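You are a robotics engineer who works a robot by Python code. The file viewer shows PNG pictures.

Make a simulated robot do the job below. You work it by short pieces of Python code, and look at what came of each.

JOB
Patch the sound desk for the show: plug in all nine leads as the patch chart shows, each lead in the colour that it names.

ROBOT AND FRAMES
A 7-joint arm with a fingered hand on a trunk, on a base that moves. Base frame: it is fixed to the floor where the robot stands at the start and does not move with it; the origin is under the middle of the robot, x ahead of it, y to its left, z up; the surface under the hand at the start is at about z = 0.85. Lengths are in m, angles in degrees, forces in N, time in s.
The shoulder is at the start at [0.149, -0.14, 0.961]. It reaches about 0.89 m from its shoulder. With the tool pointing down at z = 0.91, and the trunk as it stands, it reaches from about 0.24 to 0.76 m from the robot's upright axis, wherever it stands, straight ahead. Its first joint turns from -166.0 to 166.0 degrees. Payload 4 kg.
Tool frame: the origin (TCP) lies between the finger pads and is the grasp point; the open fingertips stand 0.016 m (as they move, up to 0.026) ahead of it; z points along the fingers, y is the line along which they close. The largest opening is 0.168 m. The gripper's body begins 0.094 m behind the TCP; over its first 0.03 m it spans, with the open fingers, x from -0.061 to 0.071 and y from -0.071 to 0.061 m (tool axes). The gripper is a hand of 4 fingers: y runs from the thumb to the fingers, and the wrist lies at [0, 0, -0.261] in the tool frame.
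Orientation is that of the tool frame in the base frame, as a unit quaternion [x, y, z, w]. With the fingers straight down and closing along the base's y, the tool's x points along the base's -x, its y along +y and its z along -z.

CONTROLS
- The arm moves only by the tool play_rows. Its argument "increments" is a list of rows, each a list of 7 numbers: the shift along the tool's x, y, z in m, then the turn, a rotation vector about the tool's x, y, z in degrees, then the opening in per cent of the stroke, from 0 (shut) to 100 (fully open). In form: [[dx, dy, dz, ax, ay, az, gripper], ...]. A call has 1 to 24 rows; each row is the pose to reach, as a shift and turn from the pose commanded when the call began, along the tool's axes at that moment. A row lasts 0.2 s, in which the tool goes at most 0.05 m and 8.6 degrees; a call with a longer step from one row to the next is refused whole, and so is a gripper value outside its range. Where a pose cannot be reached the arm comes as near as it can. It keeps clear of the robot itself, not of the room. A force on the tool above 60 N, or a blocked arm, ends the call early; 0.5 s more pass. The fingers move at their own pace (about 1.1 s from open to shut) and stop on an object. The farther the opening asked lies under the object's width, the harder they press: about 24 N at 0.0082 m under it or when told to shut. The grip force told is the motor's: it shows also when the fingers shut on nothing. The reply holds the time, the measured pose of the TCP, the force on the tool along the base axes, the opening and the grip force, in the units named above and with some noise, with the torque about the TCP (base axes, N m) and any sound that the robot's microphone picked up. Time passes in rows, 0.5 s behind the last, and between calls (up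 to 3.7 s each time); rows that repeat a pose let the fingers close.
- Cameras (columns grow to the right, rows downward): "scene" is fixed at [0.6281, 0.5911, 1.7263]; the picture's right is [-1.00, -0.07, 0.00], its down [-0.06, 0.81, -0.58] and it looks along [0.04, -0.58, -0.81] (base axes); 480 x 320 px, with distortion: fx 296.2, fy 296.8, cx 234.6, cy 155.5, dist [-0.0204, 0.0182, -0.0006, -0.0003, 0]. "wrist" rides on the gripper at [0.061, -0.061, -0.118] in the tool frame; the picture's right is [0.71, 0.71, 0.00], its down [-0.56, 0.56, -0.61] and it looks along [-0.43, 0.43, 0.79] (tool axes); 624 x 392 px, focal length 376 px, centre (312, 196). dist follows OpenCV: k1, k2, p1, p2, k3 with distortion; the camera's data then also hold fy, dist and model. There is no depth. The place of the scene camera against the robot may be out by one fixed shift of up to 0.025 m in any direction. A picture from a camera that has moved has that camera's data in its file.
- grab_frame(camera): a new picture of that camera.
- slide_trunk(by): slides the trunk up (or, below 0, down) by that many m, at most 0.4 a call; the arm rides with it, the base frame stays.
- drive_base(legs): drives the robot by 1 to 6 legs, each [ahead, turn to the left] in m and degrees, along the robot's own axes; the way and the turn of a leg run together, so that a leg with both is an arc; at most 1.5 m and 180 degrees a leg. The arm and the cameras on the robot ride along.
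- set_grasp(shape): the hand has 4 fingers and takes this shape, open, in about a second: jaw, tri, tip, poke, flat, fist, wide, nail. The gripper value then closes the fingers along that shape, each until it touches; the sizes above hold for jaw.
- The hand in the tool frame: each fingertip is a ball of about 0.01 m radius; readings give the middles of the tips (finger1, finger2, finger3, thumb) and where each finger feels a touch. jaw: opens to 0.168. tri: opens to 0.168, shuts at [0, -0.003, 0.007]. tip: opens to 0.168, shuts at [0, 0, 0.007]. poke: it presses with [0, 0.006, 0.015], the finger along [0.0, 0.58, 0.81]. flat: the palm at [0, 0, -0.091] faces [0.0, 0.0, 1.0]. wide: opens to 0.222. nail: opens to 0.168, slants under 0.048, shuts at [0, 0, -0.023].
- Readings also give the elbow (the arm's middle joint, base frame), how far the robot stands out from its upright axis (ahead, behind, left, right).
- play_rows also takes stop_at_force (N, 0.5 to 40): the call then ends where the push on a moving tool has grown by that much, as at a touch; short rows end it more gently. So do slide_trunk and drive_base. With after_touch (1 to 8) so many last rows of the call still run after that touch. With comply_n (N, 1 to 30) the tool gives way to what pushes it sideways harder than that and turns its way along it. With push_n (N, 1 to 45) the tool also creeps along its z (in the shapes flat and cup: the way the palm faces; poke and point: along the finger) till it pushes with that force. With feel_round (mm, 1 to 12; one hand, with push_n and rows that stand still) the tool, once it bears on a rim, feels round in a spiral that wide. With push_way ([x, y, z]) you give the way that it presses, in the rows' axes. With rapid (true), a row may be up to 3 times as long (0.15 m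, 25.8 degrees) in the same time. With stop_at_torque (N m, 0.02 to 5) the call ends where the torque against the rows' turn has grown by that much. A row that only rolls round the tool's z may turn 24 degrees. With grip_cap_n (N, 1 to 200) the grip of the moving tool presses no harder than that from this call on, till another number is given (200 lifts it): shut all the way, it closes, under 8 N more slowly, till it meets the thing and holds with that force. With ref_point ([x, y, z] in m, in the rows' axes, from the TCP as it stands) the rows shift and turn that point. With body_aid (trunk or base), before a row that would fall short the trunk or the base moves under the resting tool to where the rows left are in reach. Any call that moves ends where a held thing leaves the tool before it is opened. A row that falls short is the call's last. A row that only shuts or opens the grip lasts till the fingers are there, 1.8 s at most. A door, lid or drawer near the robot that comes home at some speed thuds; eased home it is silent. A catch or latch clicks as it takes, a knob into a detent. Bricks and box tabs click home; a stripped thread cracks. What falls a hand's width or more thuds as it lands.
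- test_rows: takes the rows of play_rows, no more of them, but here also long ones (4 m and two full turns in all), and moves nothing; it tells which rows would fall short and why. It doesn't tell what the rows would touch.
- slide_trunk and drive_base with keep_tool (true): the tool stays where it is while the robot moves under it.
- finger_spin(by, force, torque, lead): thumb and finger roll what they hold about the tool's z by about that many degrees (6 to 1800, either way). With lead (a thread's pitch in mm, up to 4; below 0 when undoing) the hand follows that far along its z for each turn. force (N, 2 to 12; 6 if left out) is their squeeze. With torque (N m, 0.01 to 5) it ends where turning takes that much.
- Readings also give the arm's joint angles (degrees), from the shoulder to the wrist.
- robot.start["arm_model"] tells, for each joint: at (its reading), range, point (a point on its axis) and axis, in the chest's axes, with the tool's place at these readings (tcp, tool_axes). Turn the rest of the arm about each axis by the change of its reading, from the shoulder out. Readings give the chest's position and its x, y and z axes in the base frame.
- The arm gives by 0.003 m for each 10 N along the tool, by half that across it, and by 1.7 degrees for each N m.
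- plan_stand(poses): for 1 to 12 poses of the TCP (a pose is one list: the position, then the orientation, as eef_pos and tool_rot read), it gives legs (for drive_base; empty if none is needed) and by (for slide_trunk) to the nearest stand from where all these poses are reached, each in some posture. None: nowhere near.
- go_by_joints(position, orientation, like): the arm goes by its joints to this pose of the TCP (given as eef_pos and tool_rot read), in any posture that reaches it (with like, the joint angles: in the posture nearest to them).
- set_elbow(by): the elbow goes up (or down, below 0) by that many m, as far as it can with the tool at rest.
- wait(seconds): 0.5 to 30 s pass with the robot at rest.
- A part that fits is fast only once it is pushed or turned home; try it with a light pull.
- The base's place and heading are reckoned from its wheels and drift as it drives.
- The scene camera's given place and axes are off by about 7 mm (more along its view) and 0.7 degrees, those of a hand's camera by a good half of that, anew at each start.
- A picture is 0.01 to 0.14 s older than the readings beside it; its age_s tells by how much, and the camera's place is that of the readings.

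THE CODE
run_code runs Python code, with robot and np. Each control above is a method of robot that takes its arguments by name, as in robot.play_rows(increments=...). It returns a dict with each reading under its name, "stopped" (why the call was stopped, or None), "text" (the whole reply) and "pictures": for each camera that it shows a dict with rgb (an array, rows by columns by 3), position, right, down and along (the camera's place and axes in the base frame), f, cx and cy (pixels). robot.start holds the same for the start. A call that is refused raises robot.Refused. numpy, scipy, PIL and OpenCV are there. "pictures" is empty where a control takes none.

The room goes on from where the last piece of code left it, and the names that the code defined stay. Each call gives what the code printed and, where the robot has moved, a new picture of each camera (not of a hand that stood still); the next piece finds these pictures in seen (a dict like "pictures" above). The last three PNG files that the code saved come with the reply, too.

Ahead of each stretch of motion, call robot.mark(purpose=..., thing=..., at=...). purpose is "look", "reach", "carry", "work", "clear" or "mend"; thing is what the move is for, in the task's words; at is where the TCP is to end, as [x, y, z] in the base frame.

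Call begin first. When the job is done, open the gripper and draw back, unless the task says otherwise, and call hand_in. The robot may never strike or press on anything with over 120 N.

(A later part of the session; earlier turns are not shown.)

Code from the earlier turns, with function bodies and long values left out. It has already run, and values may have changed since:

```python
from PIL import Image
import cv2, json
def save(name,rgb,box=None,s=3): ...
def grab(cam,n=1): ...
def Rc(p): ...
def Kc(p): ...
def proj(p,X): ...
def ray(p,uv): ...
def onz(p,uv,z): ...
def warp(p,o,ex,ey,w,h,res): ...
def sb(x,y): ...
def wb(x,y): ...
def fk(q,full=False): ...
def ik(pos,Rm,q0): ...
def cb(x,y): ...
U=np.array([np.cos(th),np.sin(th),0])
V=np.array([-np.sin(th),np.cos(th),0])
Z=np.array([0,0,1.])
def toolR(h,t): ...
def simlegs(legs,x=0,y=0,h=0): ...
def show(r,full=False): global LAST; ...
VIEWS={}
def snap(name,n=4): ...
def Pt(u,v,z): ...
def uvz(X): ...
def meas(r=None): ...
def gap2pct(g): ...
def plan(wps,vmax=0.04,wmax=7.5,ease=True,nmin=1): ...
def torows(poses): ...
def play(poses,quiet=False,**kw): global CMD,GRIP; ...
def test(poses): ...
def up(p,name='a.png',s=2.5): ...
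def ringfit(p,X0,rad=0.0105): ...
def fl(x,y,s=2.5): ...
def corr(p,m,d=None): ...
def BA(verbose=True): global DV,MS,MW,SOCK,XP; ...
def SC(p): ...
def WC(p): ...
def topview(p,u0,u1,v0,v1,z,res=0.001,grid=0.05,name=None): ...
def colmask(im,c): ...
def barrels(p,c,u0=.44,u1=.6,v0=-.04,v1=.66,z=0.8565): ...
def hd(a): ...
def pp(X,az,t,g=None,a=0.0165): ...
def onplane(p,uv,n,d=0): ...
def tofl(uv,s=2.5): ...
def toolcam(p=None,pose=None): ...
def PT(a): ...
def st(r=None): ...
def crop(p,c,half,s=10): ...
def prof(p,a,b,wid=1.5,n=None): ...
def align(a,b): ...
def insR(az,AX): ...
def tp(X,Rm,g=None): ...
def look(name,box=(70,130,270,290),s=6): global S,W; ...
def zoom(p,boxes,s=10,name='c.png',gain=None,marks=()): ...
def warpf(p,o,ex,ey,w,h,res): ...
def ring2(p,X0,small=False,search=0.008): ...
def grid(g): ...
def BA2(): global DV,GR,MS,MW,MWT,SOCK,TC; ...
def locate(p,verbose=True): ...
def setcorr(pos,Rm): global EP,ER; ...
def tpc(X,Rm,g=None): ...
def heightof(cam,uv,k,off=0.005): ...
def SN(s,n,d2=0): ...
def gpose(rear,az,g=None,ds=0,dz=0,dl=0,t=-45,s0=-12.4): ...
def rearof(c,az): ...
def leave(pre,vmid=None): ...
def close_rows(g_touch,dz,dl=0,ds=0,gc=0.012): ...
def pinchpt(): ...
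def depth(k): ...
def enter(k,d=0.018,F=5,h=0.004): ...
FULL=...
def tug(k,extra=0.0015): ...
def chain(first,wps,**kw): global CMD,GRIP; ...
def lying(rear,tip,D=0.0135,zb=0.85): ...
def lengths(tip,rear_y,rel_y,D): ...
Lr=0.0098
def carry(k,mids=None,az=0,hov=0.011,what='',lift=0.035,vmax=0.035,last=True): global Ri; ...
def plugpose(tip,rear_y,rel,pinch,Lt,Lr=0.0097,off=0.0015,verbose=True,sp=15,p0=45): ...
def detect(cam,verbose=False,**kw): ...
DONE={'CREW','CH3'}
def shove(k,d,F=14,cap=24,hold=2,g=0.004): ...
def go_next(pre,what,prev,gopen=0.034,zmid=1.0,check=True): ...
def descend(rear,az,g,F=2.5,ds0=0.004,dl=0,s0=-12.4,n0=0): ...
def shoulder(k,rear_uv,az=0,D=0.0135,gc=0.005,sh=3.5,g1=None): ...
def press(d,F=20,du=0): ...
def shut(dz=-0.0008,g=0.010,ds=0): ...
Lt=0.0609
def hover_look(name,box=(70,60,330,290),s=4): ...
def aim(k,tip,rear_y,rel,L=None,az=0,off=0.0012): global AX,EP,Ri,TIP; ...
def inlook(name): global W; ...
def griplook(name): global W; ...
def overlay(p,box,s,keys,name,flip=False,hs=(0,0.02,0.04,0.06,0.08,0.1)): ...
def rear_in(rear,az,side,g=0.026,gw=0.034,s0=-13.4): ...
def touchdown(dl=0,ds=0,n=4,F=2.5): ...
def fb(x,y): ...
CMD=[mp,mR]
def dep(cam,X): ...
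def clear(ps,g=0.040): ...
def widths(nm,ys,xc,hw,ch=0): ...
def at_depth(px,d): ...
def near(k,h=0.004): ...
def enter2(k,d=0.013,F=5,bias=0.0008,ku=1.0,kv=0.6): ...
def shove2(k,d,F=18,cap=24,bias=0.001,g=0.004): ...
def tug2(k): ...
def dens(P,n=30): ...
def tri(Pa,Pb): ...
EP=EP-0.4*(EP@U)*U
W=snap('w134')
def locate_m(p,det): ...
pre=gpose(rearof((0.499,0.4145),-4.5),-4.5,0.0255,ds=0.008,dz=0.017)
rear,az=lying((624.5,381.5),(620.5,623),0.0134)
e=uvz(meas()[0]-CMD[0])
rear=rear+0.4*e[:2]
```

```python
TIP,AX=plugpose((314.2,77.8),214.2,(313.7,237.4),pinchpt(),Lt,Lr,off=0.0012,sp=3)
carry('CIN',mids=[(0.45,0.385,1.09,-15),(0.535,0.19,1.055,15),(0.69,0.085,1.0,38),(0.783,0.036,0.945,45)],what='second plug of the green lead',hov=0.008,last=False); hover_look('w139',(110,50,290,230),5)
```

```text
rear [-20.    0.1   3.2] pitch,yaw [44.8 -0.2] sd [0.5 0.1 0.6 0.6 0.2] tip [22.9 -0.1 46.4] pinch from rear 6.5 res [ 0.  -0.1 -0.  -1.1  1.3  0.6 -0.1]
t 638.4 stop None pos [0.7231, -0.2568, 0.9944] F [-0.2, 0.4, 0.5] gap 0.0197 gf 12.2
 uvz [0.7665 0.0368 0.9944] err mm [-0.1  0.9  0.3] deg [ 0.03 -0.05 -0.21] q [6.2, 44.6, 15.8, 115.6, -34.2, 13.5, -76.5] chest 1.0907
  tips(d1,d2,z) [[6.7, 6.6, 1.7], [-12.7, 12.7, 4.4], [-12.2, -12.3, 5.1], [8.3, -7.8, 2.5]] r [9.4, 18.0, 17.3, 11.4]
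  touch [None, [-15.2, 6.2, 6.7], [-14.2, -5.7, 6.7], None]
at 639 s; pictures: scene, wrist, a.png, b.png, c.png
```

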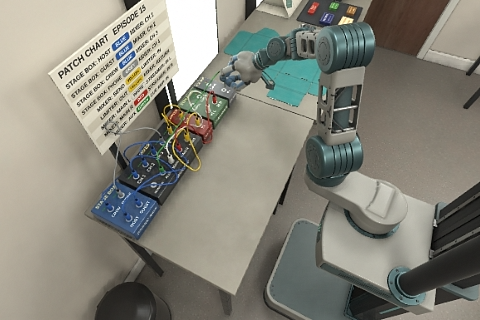

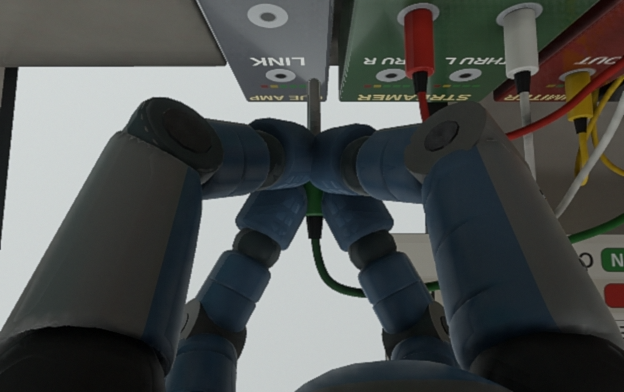

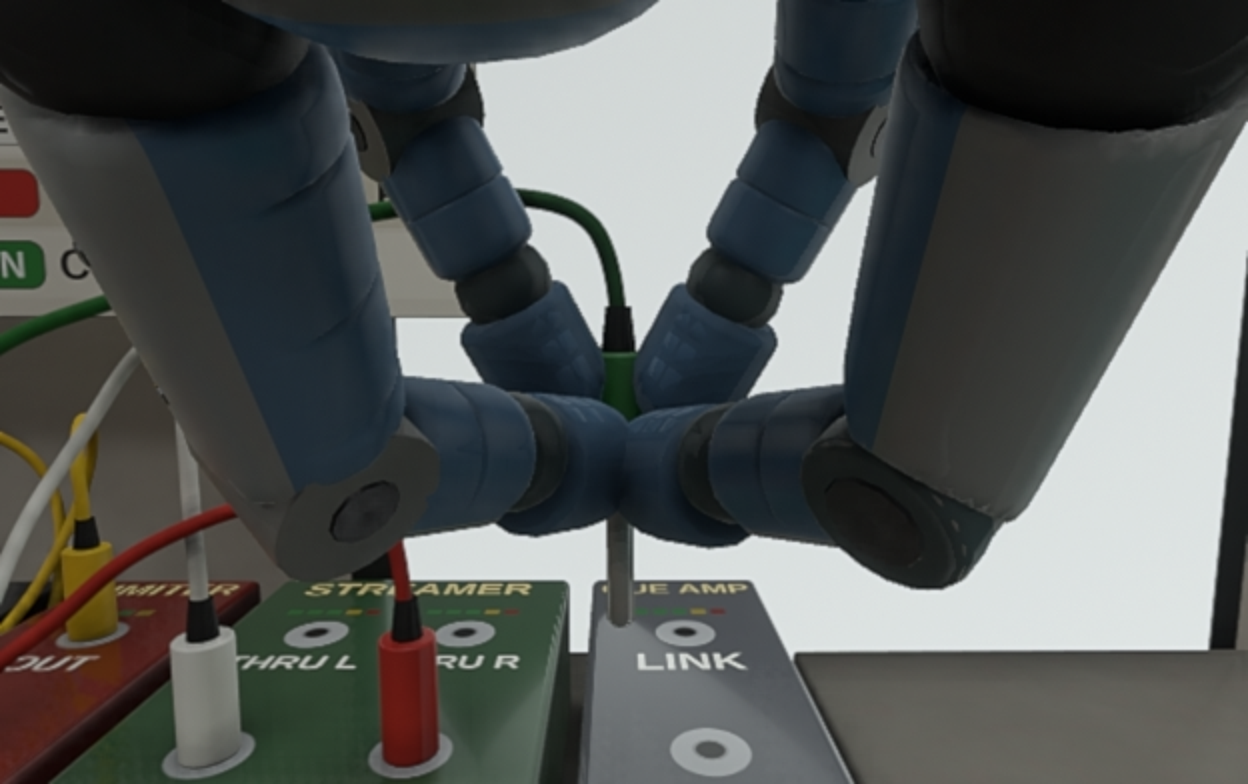

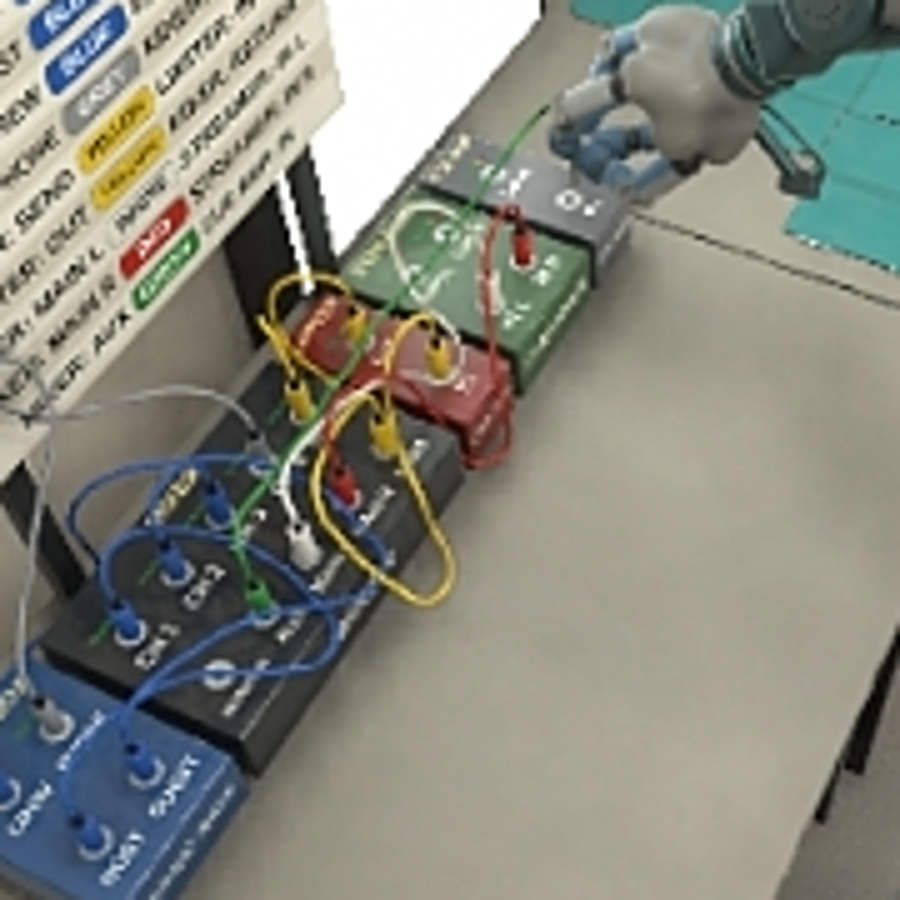

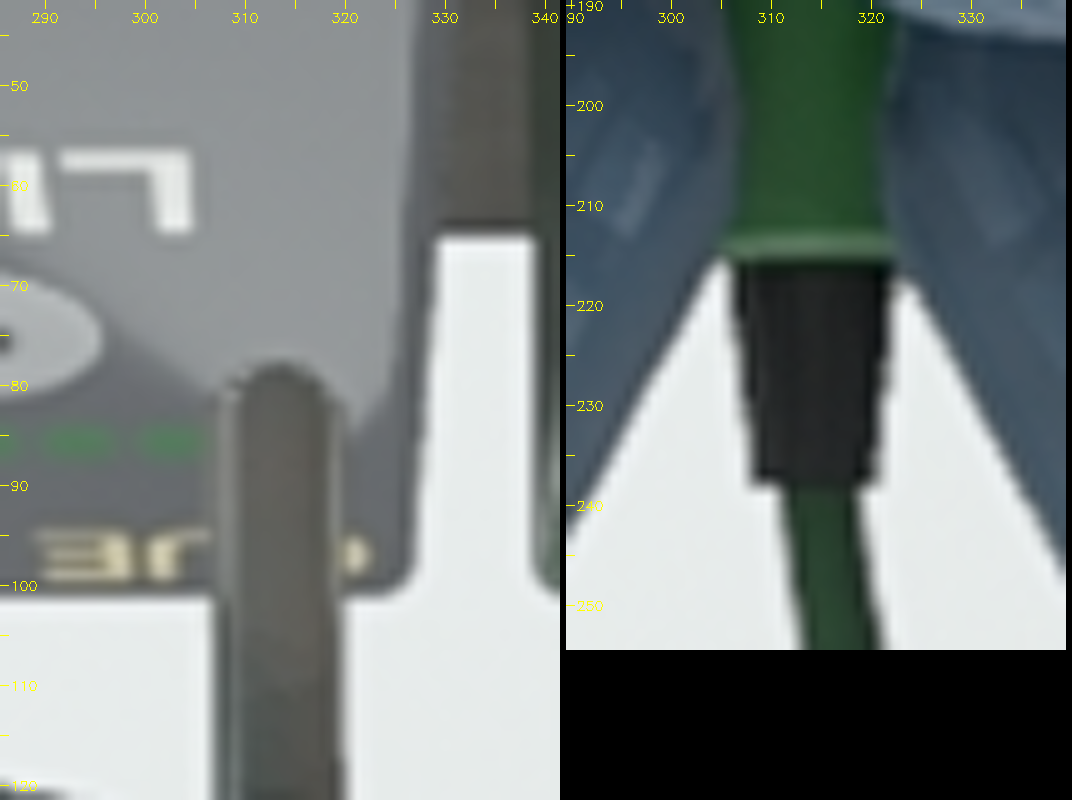

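```python
S=grab('scene',20); sc=SC(S)
x0,y0,x1,y1=145,60,235,180; s=9
im=cv2.resize(np.clip(255*(S['rgbf'][y0:y1,x0:x1]/255)**0.8,0,255).astype(np.uint8),None,fx=s,fy=s,interpolation=cv2.INTER_CUBIC)
mp,mR=meas(); A_=SOCK['AUX']+0.04*Z; B_=mp+mR@(TIP-0.0707*AX)
print(uvz(A_),uvz(B_),np.linalg.norm(A_-B_))
for f in np.linspace(0,1,11):
    for h,c in ((0,(255,0,0)),(0.025,(255,0,255))):
        a=(proj(sc,A_+(B_-A_)*f+h*Z)[0]-[x0,y0]+.5)*s-.5; cv2.circle(im,(int(a[0]),int(a[1])),3,c,-1)
Image.fromarray(im).save('a.png')
pos,Rm,cam=locate(W)
for p_ in [(620,305),(600,235),(570,205),(530,195),(380,213),(100,305),(0,345)]:
    r=ray(cam,[fl(*p_,s=2)])[0]
    print(p_,[tuple((uvz(cam['position']+r*((u_-cam['position']@U+Pt(0,0,0)@U)/(r@U)))[1:]*1e3).round().tolist()) for u_ in (0.783,0.795,0.81)])
r=robot.wait(seconds=0.5) if False else None
```

```text
[0.7967 0.4395 0.9456] [0.7829 0.0368 1.016 ] 0.40907337639141367
 seen ['SOL', 'SOR', 'CIN'] d [-0.24 -0.52  1.05 -0.02 -0.07 -0.01] res 0.04 true-CMD mm [0.2 1.5 0.9] deg [ 0.08 -0.15 -0.13]
(620, 305) [(37.0, 1017.0), (37.0, 1017.0), (37.0, 1017.0)]
(600, 235) [(42.0, 1032.0), (42.0, 1033.0), (42.0, 1034.0)]
(570, 205) [(48.0, 1038.0), (48.0, 1039.0), (50.0, 1041.0)]
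(530, 195) [(56.0, 1040.0), (57.0, 1041.0), (59.0, 1043.0)]
(380, 213) [(87.0, 1036.0), (91.0, 1037.0), (96.0, 1039.0)]
(100, 305) [(146.0, 1017.0), (155.0, 1017.0), (165.0, 1017.0)]
(0, 345) [(168.0, 1008.0), (178.0, 1008.0), (190.0, 1007.0)]
at 642 s; pictures: a.png
```

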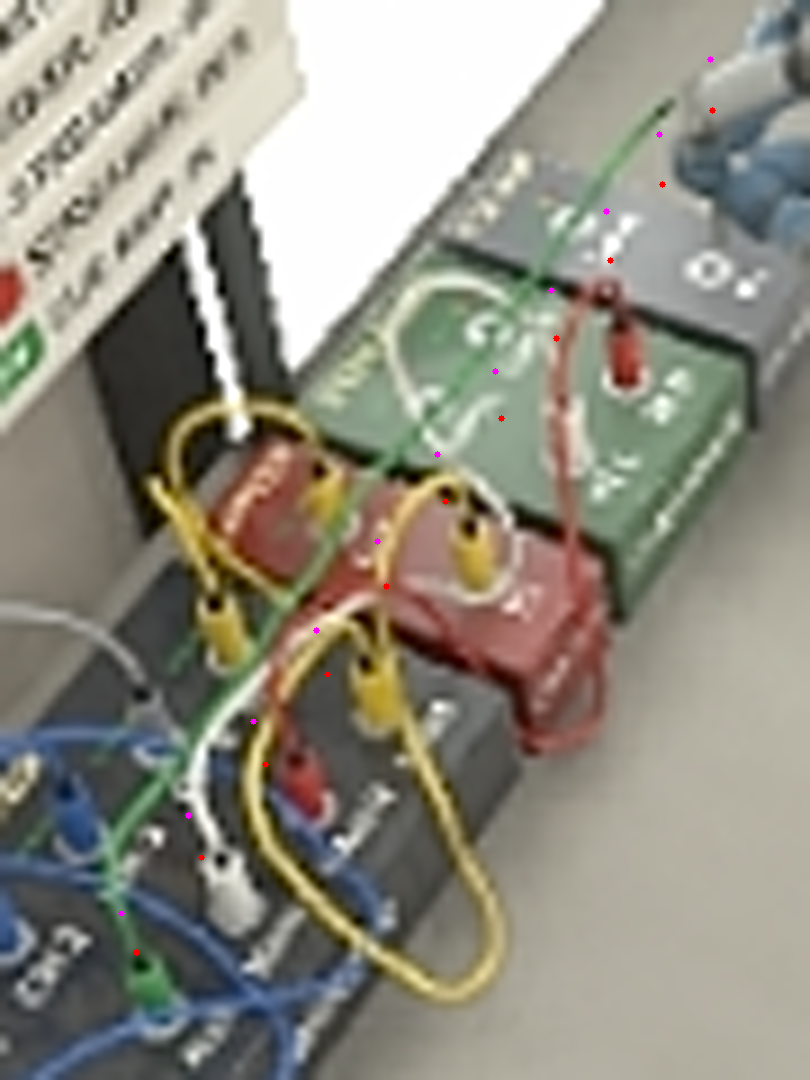

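```python
TIP,AX=plugpose((313.4,77.7),215.3,(314.4,238),pinchpt(),Lt,Lr,off=0.0014,sp=3)
pos,Rm,cam=locate(W); setcorr(pos,Rm); Ri=insR(0,AX); EP=EP*0.6
robot.mark(purpose='carry',thing='second plug of the green lead to '+FULL['CIN'],at=(SOCK['CIN']+0.006*Z-Ri@TIP).round(3).tolist())
ps=plan([tpc(SOCK['CIN']+0.018*Z+0.004*V-0.002*U,Ri),tpc(SOCK['CIN']+0.006*Z,Ri)],vmax=0.009)
play(ps); st(); hover_look('w140',(110,50,290,230),5)
```

```text
rear [-20.7   0.3   3.6] pitch,yaw [46.1 -0.7] sd [0.5 0.1 0.6 0.6 0.2] tip [23.2 -0.4 45.8] pinch from rear 6.5 res [-0.  -0.1  0.  -1.4  1.6  0.7  0.4]
 seen ['SOL', 'SOR', 'CIN'] d [-0.24 -0.52  1.05 -0.02 -0.07 -0.01] res 0.04 true-CMD mm [0.2 1.5 0.9] deg [ 0.08 -0.15 -0.13]
t 643.8 stop None pos [0.7325, -0.285, 0.9593] F [0.6, -0.2, 0.0] gap 0.0197 gf 12.1
 uvz [0.7859 0.0143 0.9593] err mm [ 2.1  0.9 -0.3] deg [ 0.14  0.09 -0.07] q [8.2, 42.4, 25.2, 110.9, -34.5, 9.1, -78.6] chest 1.0907
  tips(d1,d2,z) [[6.7, 6.6, 1.7], [-12.7, 12.7, 4.4], [-12.2, -12.3, 5.1], [8.3, -7.8, 2.5]] r [9.4, 18.0, 17.3, 11.4]
  touch [None, [-15.1, 6.9, 6.9], [-14.2, -5.9, 6.7], None]
at 645 s; pictures: scene, wrist, a.png, b.png, c.png
```

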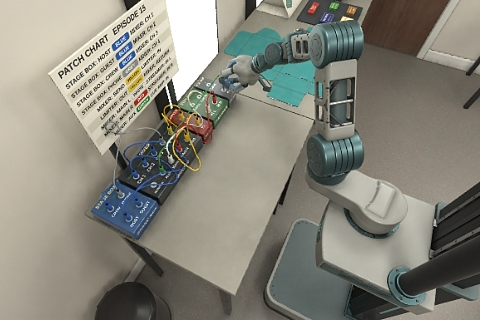

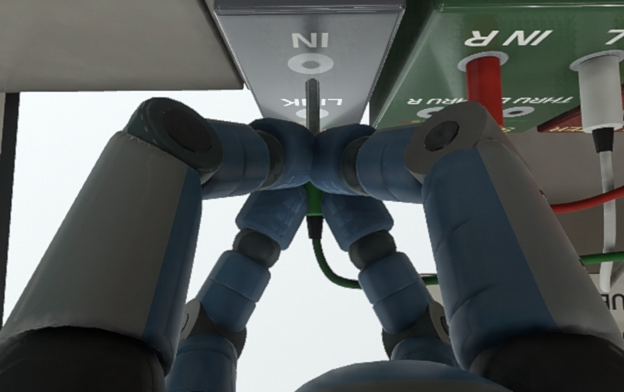

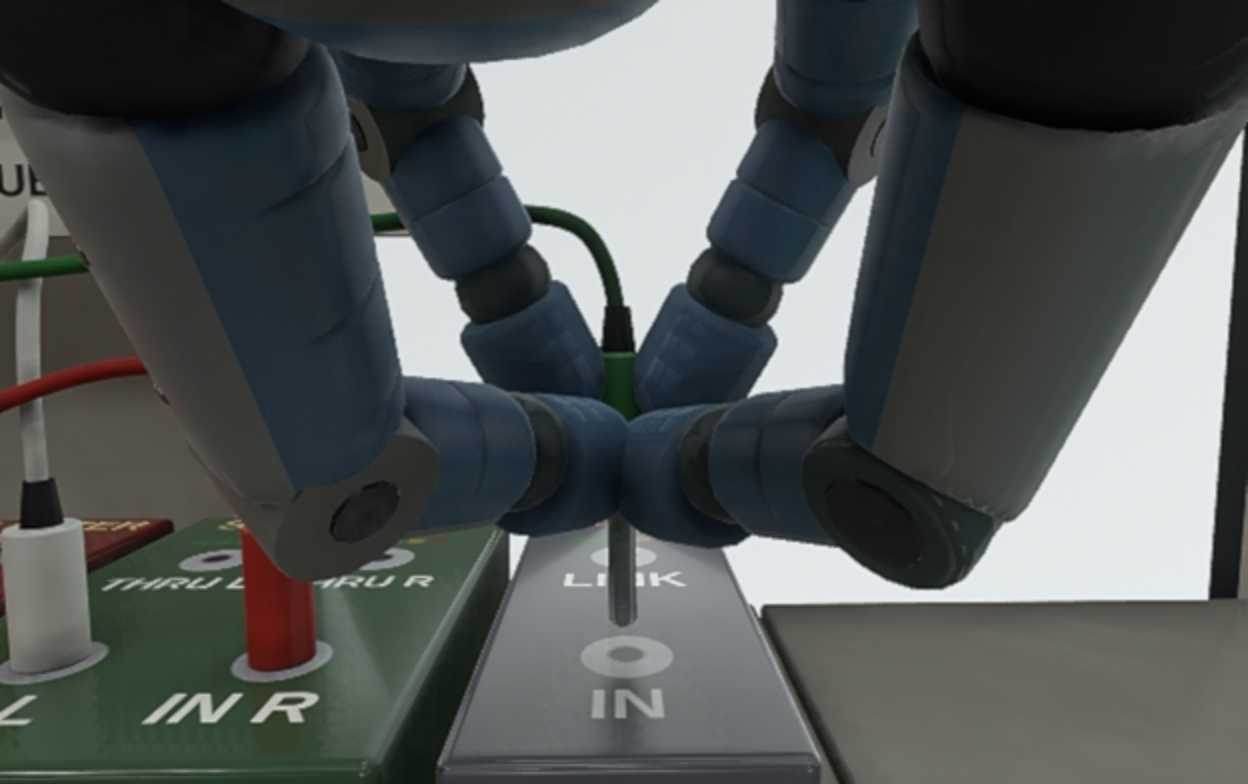

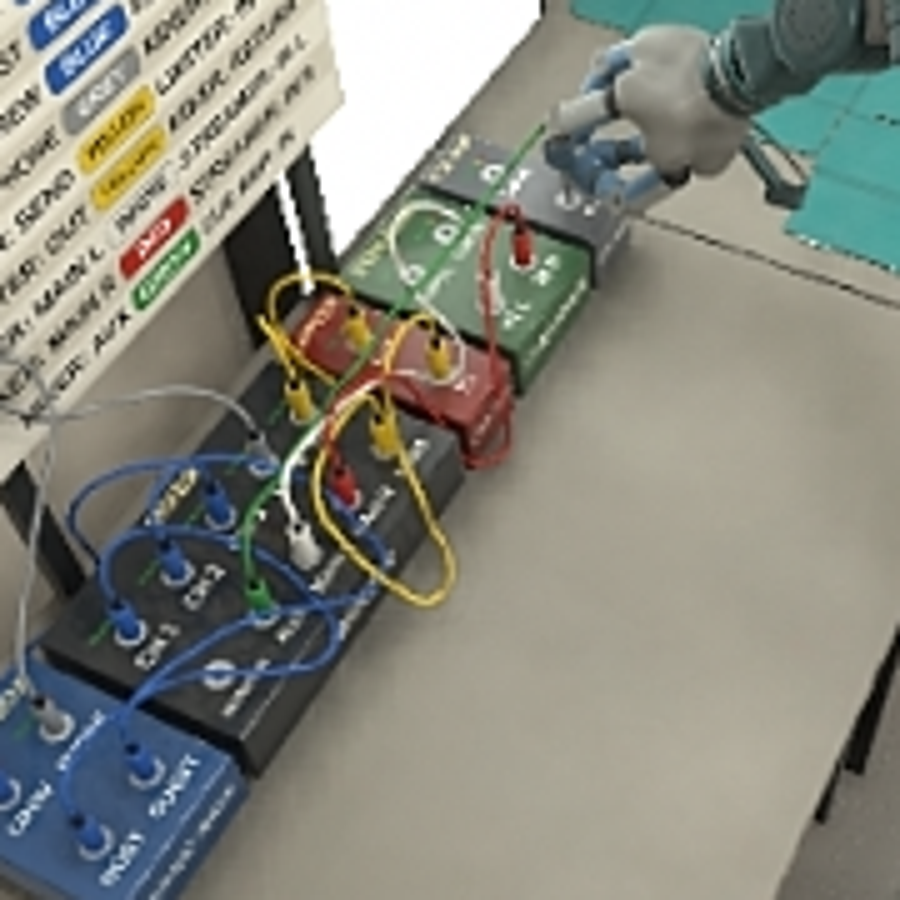

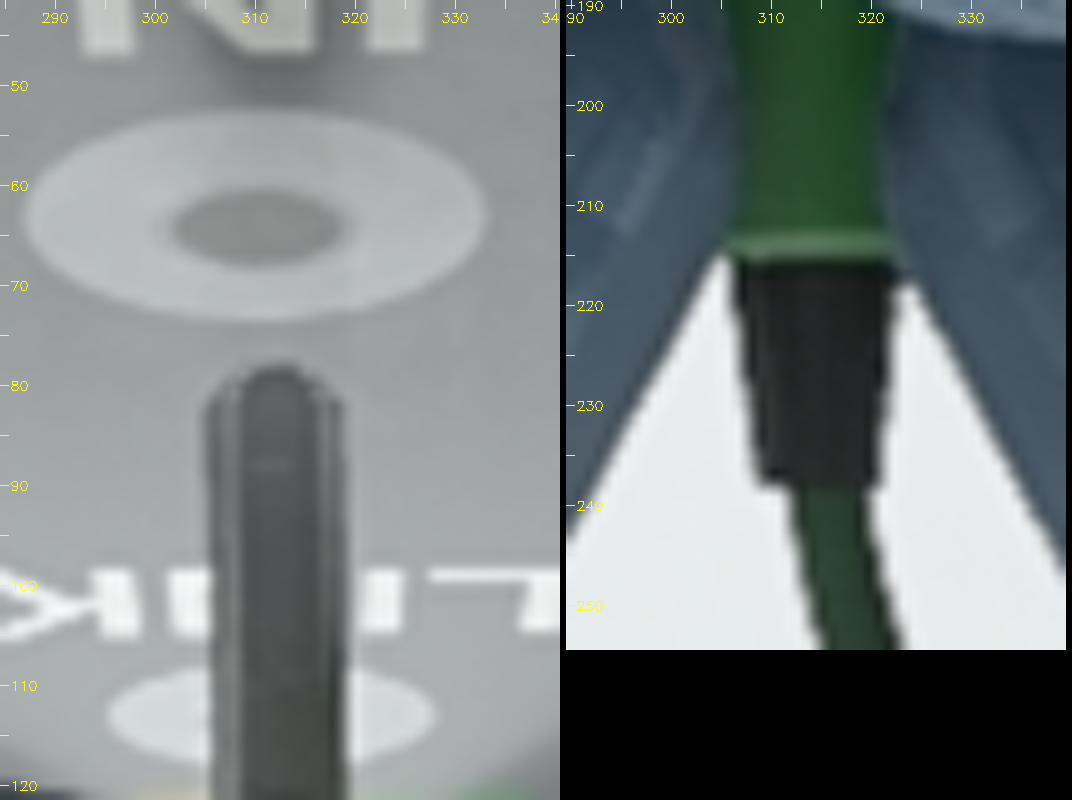

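```python
TIP,AX=plugpose((312,77.7),215.3,(314.8,238),pinchpt(),Lt,Lr,off=0.0014,sp=3)
pos,Rm,cam=locate(W); print(proj(cam,SOCK['CIN']))
pos,Rm,cam=locate_m(W,{'CIN':(310.3,64.0)}); print('tip-socket',(uvz(pos+Rm@TIP-SOCK['CIN'])*1e3).round(1),'axis',uvz(Rm@AX))
e=uvz(pos+Rm@TIP-SOCK['CIN'])
if abs(e[0])<0.003 and abs(e[1])<0.003:
    enter2('CIN',ku=0.6,kv=0.6,bias=0.0004); inlook('w141')
```

```text
rear [-20.7   0.4   3.6] pitch,yaw [46.2 -1.3] sd [0.5 0.1 0.6 0.7 0.2] tip [23.2 -1.  45.8] pinch from rear 6.5 res [-0.  -0.1  0.  -1.4  1.5  0.7  0.4]
 seen [] d [0. 0. 0. 0. 0. 0.] res None true-CMD mm [0.9 2.9 0.2] deg [ 0.12  0.08 -0.22]
[[309.03444022  64.96823936]]
d [-0.05 -0.5   0.31 -0.02 -0.01 -0.02]
tip-socket [0.8 0.7 5.9] axis [-0.0047 -0.0121 -0.9999]
t 646.1 stop None pos [0.7322, -0.2853, 0.9413] F [0.1, 0.8, 2.7] gap 0.0197 gf 12.5
 uvz [0.7857 0.0139 0.9413] err mm [2.1 1.  0.6] deg [ 0.08 -0.19 -0.02] q [8.4, 42.4, 27.8, 111.5, -34.5, 6.3, -80.6] chest 1.0907
  tips(d1,d2,z) [[6.7, 6.6, 1.7], [-12.7, 12.7, 4.4], [-12.2, -12.3, 5.1], [8.3, -7.8, 2.5]] r [9.4, 18.0, 17.3, 11.4]
  touch [None, [-14.8, 6.6, 6.8], [-14.2, -5.9, 6.6], None]
depth 12.8
at 646 s; pictures: scene, wrist, c.png
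```

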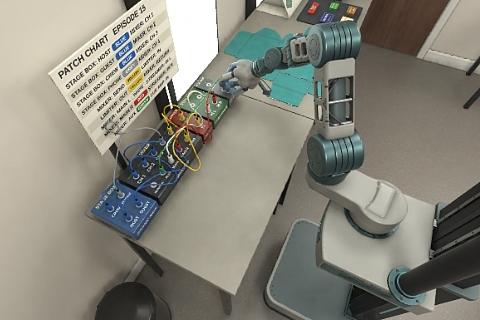

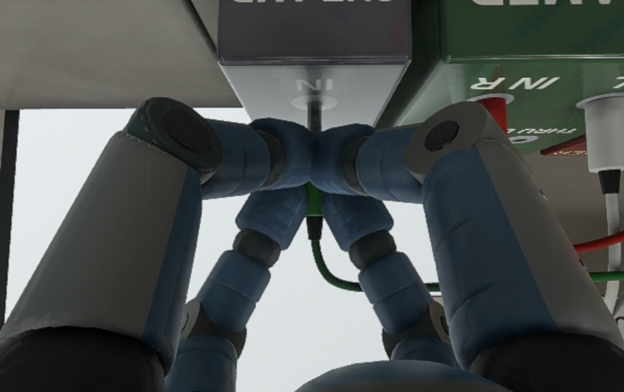

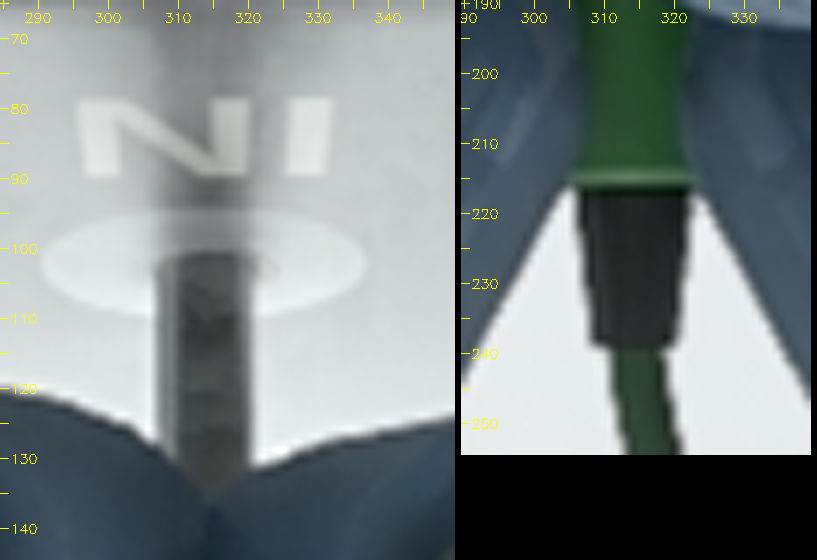

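```python
shove2('CIN',0.025,bias=0.0)
```

```text
t 650.5 stop None pos [0.7296, -0.2857, 0.9227] F [-0.6, 0.5, 14.2] gap 0.0192 gf 23.7
 uvz [0.7834 0.0125 0.9227] err mm [-0.2 -0.4  7. ] deg [-0.67 -0.74 -0.15] q [6.2, 45.8, 31.6, 111.2, -35.3, 3.2, -83.6] chest 1.09
  tips(d1,d2,z) [[5.4, 4.9, 0.7], [-11.2, 11.4, 4.1], [-10.7, -11.3, 4.6], [7.3, -7.6, 2.1]] r [7.3, 16.0, 15.6, 10.5]
  touch [None, [-13.4, 5.5, 6.1], [-13.3, -5.9, 5.8], None]
   heard snap
depth 31.2
at 651 s; pictures: scene, wrist
```

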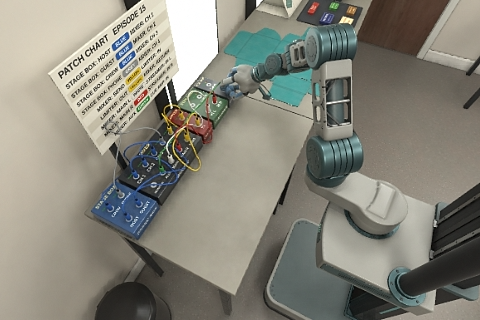

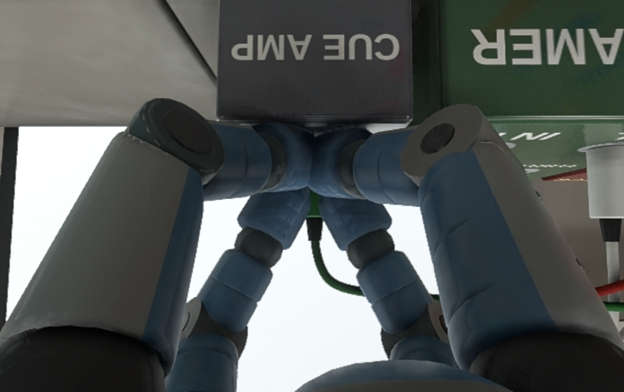

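```python
tug('CIN',0.004)
if LAST['wrist_force'][2]>-1.5 and LAST['stopped']: tug2('CIN')
ok=LAST['wrist_force'][2]<-1.5 and depth('CIN')>28
print(ok)
if ok: DONE.add('CIN')
def strip(items,name,s=7):
    out=[]
    for nm,k in items:
        p=VIEWS[nm]; _,_,c=locate(p,False); X=SOCK[k]
        a=proj(c,X+0.02*Z)[0]; x0,y0=int(a[0])-22,int(a[1])-58
        im=np.pad(p['rgbf'],((80,80),(80,80),(0,0)))[y0+80:y0+80+116,x0+80:x0+80+44]
        g=235/np.percentile(im,99); im=np.clip(255*(im*g/255)**0.75,0,255).astype(np.uint8)
        im=cv2.resize(im,None,fx=s,fy=s,interpolation=cv2.INTER_CUBIC)
        tw=c['position']-X; tw[2]=0; tw/=np.linalg.norm(tw)
        for h,r_ in ((0,.0067),(0.03,.0067),(0.04,.0025)):
            q=(proj(c,X+h*Z+r_*tw)[0]-[x0,y0]+.5)*s-.5; cv2.drawMarker(im,(int(q[0]),int(q[1])),(255,0,255),cv2.MARKER_CROSS,12,1)
        im=np.ascontiguousarray(im[::-1,::-1]); cv2.putText(im,nm+' '+k,(5,18),0,.6,(255,255,0),2); out.append(im)
    Image.fromarray(np.hstack(out)).save(name)
strip([('w67','PHONE'),('w67','CREW'),('w77','PHONE'),('w77','CH4'),('w108','PHONE')],'a.png')
```

```text
t 651.4 stop None pos [0.7297, -0.2842, 0.9228] F [-1.6, 0.1, -8.1] gap 0.0189 gf 23.9
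 uvz [0.783  0.0139 0.9228] err mm [-0.7  1.  -4.4] deg [ 0.31  0.31 -0.42] q [6.2, 45.5, 30.7, 111.0, -34.5, 5.0, -82.3] chest 1.0904
  tips(d1,d2,z) [[5.4, 4.9, 0.7], [-10.0, 10.1, 3.7], [-10.3, -11.2, 4.6], [7.3, -7.6, 2.1]] r [7.3, 14.2, 15.2, 10.5]
  touch [None, [-13.6, 6.6, 8.6], [-13.4, -6.9, 10.7], None]
depth 31.5
True
at 651 s; pictures: scene, wrist, a.png
```

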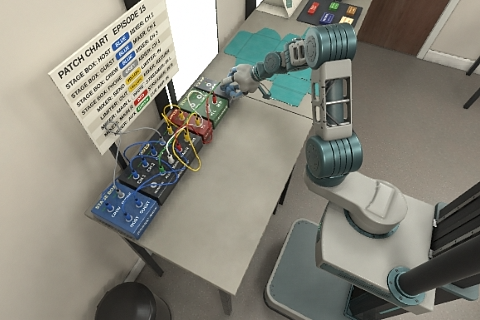

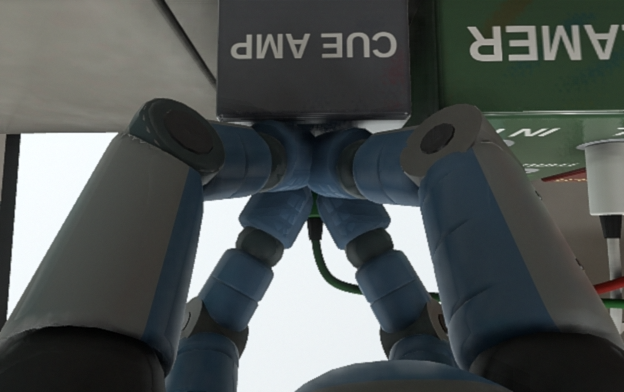

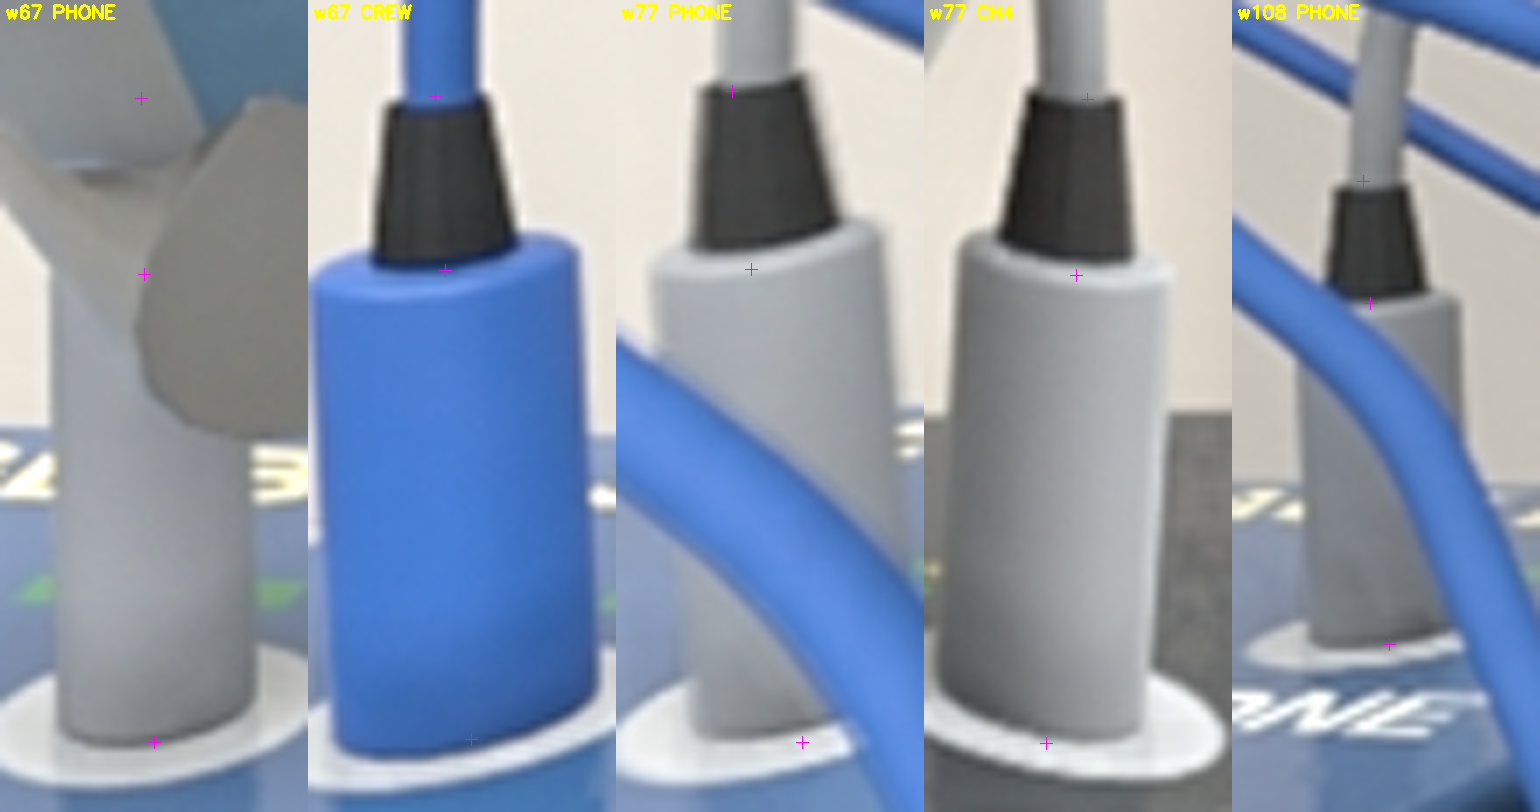

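```python
p0,R0=CMD; rise=float((meas()[0]-p0)[2]); rise=rise if abs(rise)>0.003 else 0
p0=p0+rise*Z; g=gap2pct(0.034); h0=R0[:,2].copy(); h0[2]=0; h0/=np.linalg.norm(h0)
first=[(p0-0.0005*Z,R0,g),(p0+0.002*Z-0.002*h0,R0,g),(p0+0.014*Z-0.008*h0,R0,g)]
end=(Pt(0.63,0.06,1.02),toolR(hd(20),35),gap2pct(0.13))
ps=chain(first,[(p0+0.045*Z-0.04*h0,R0,g),end],vmax=0.03)
r=robot.test_rows(increments=torows(ps)); print(r['text'][:200])
if r['text'].startswith('every row'):
    robot.mark(purpose='clear',thing='let go of the green plug in CUE AMP IN and draw back',at=end[0].round(3).tolist())
    play(ps); st()
    W=snap('w142',10); up(W,s=2); S=grab('scene',20); save('b.png',S['rgb'],(80,70,250,245),6)
```

```text
every row is in reach
fingertips at the last pose, as now bent (base frame): [[0.603, -0.178, 1.016], [0.618, -0.173, 1.022], [0.617, -0.194, 1.022], [0.602, -0.19, 1.014]]
t 656.1 stop None pos [0.6073, -0.1847, 1.0192] F [0.3, -0.2, 0.0] gap 0.129 gf 0.0
 uvz [0.632  0.0596 1.0192] err mm [ 2.  -0.4 -0.8] deg [-0.11 -0.31 -0.26] q [15.2, 52.9, 1.4, 123.7, -49.6, 40.8, -94.5] chest 1.0907
  tips(d1,d2,z) [[51.8, 52.0, 7.3], [-51.9, 51.5, 6.8], [-52.8, -52.5, 6.8], [52.8, -52.3, 6.3]] r [73.4, 73.1, 74.5, 74.3]
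at 656 s; pictures: scene, wrist, a.png, b.png
```

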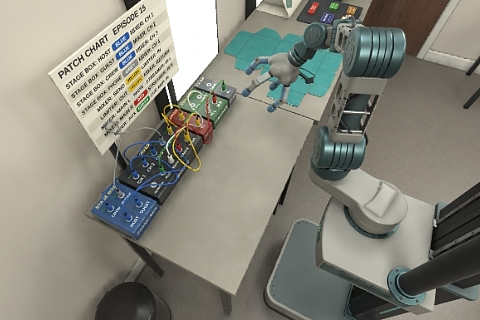

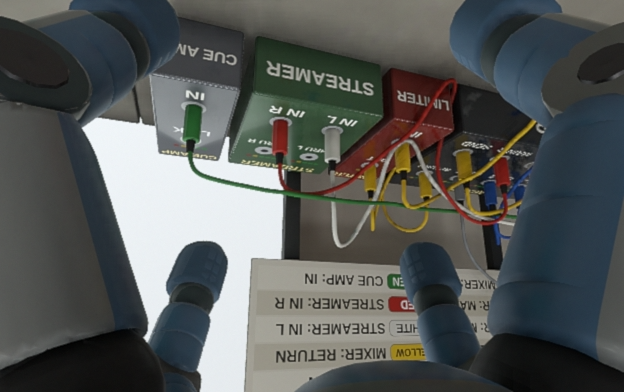

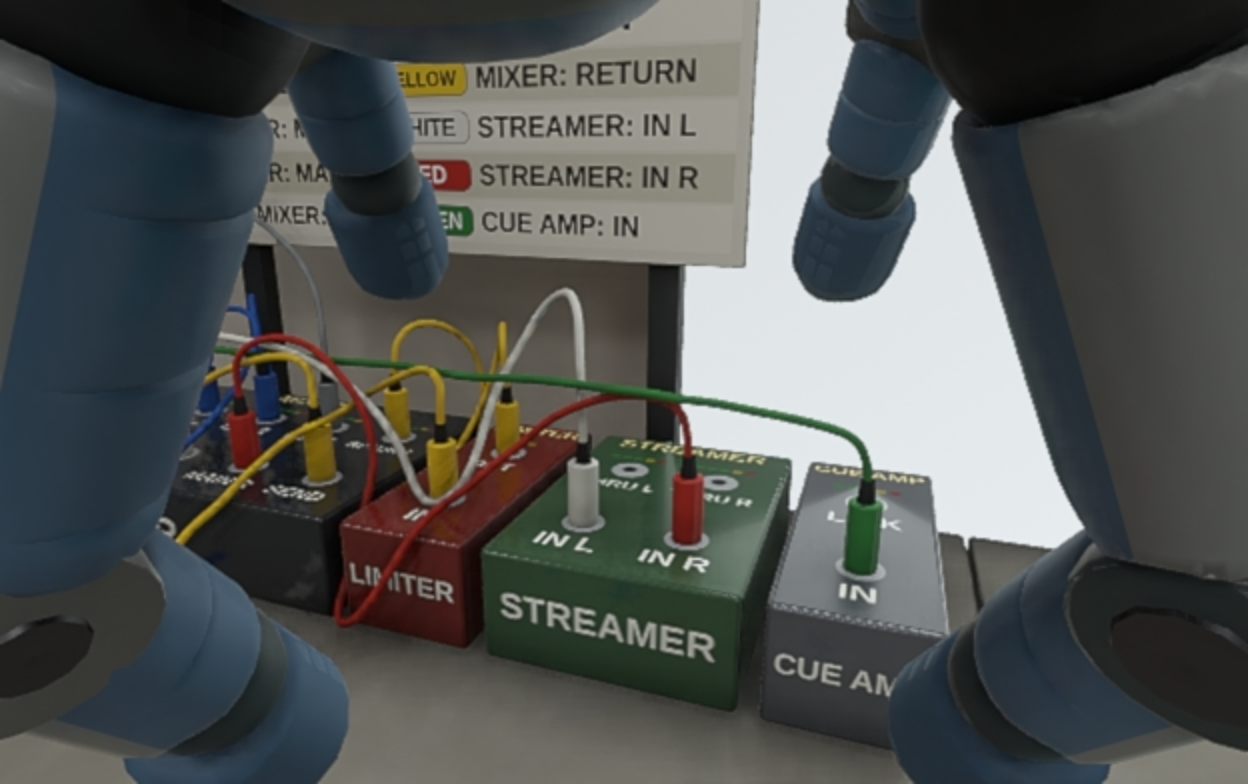

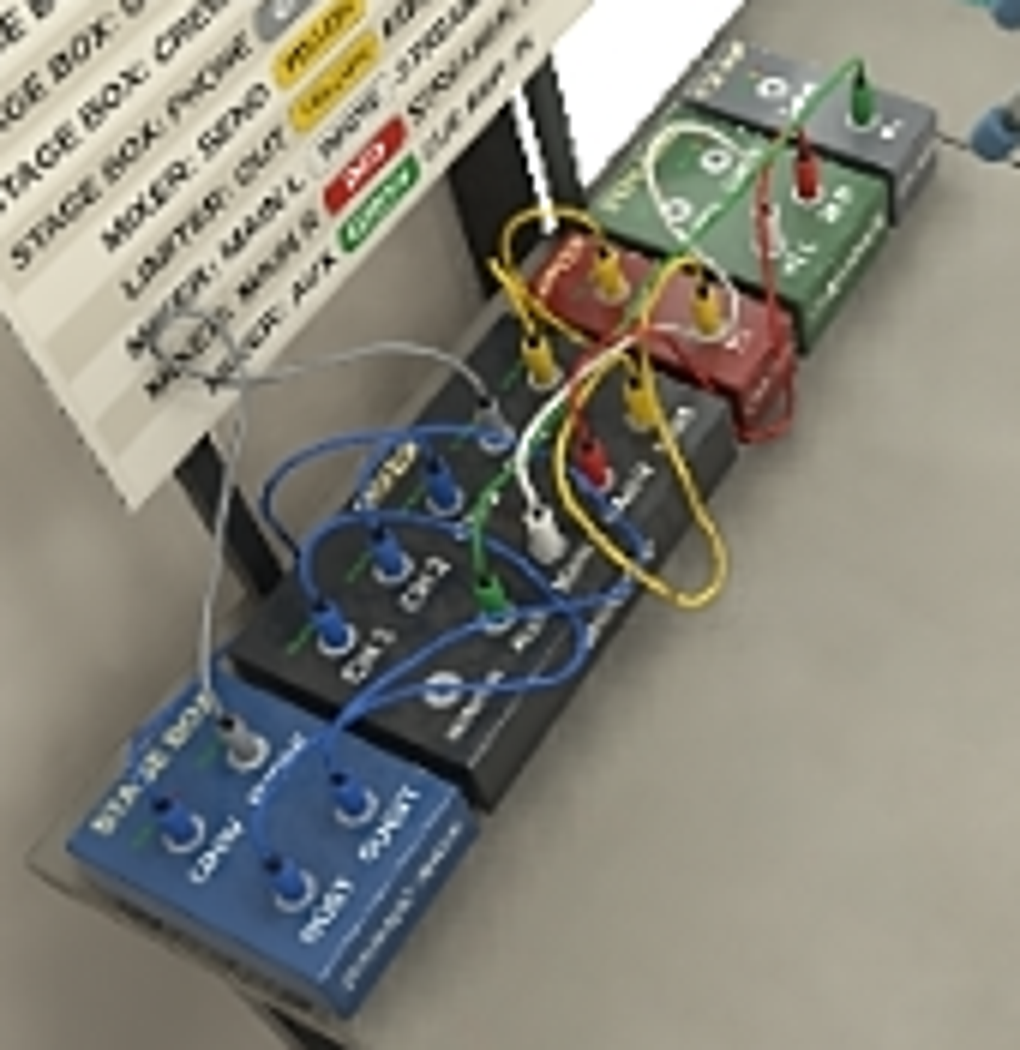

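```python
S=grab('scene',30); sc=SC(S)
ks=['HOST','CH1','GUEST','CH2','CREW','CH3','PHONE','CH4','SEND','LIN','LOUT','RETURN','MAINL','SINL','MAINR','SINR','AUX','CIN']
tiles=[]; s=12
for k in ks:
    a=proj(sc,SOCK[k]+0.02*Z)[0]; x0,y0=int(a[0])-7,int(a[1])-10
    im=cv2.resize(np.clip(255*(S['rgbf'][y0:y0+21,x0:x0+14]/255)**0.75,0,255).astype(np.uint8),None,fx=s,fy=s,interpolation=cv2.INTER_CUBIC)
    for h in (0,0.035):
        q=(proj(sc,SOCK[k]+h*Z)[0]-[x0,y0]+.5)*s-.5; cv2.drawMarker(im,(int(q[0]),int(q[1])),(255,0,255),cv2.MARKER_CROSS,8,1)
    cv2.putText(im,k,(3,14),0,.5,(255,255,0),1); tiles.append(im)
Image.fromarray(np.vstack([np.hstack(tiles[i:i+6]) for i in (0,6,12)])).save('a.png')
save('b.png',S['rgb'],(40,5,190,160),7)
st0=robot.start['pictures']['scene']['rgb']
Image.fromarray(np.hstack([cv2.resize(st0[40:320,60:330],None,fx=2.4,fy=2.4,interpolation=cv2.INTER_CUBIC),cv2.resize(S['rgb'][40:320,60:330],None,fx=2.4,fy=2.4,interpolation=cv2.INTER_CUBIC)])).save('c.png')
```

```text
at 656 s; pictures: a.png, b.png, c.png
```

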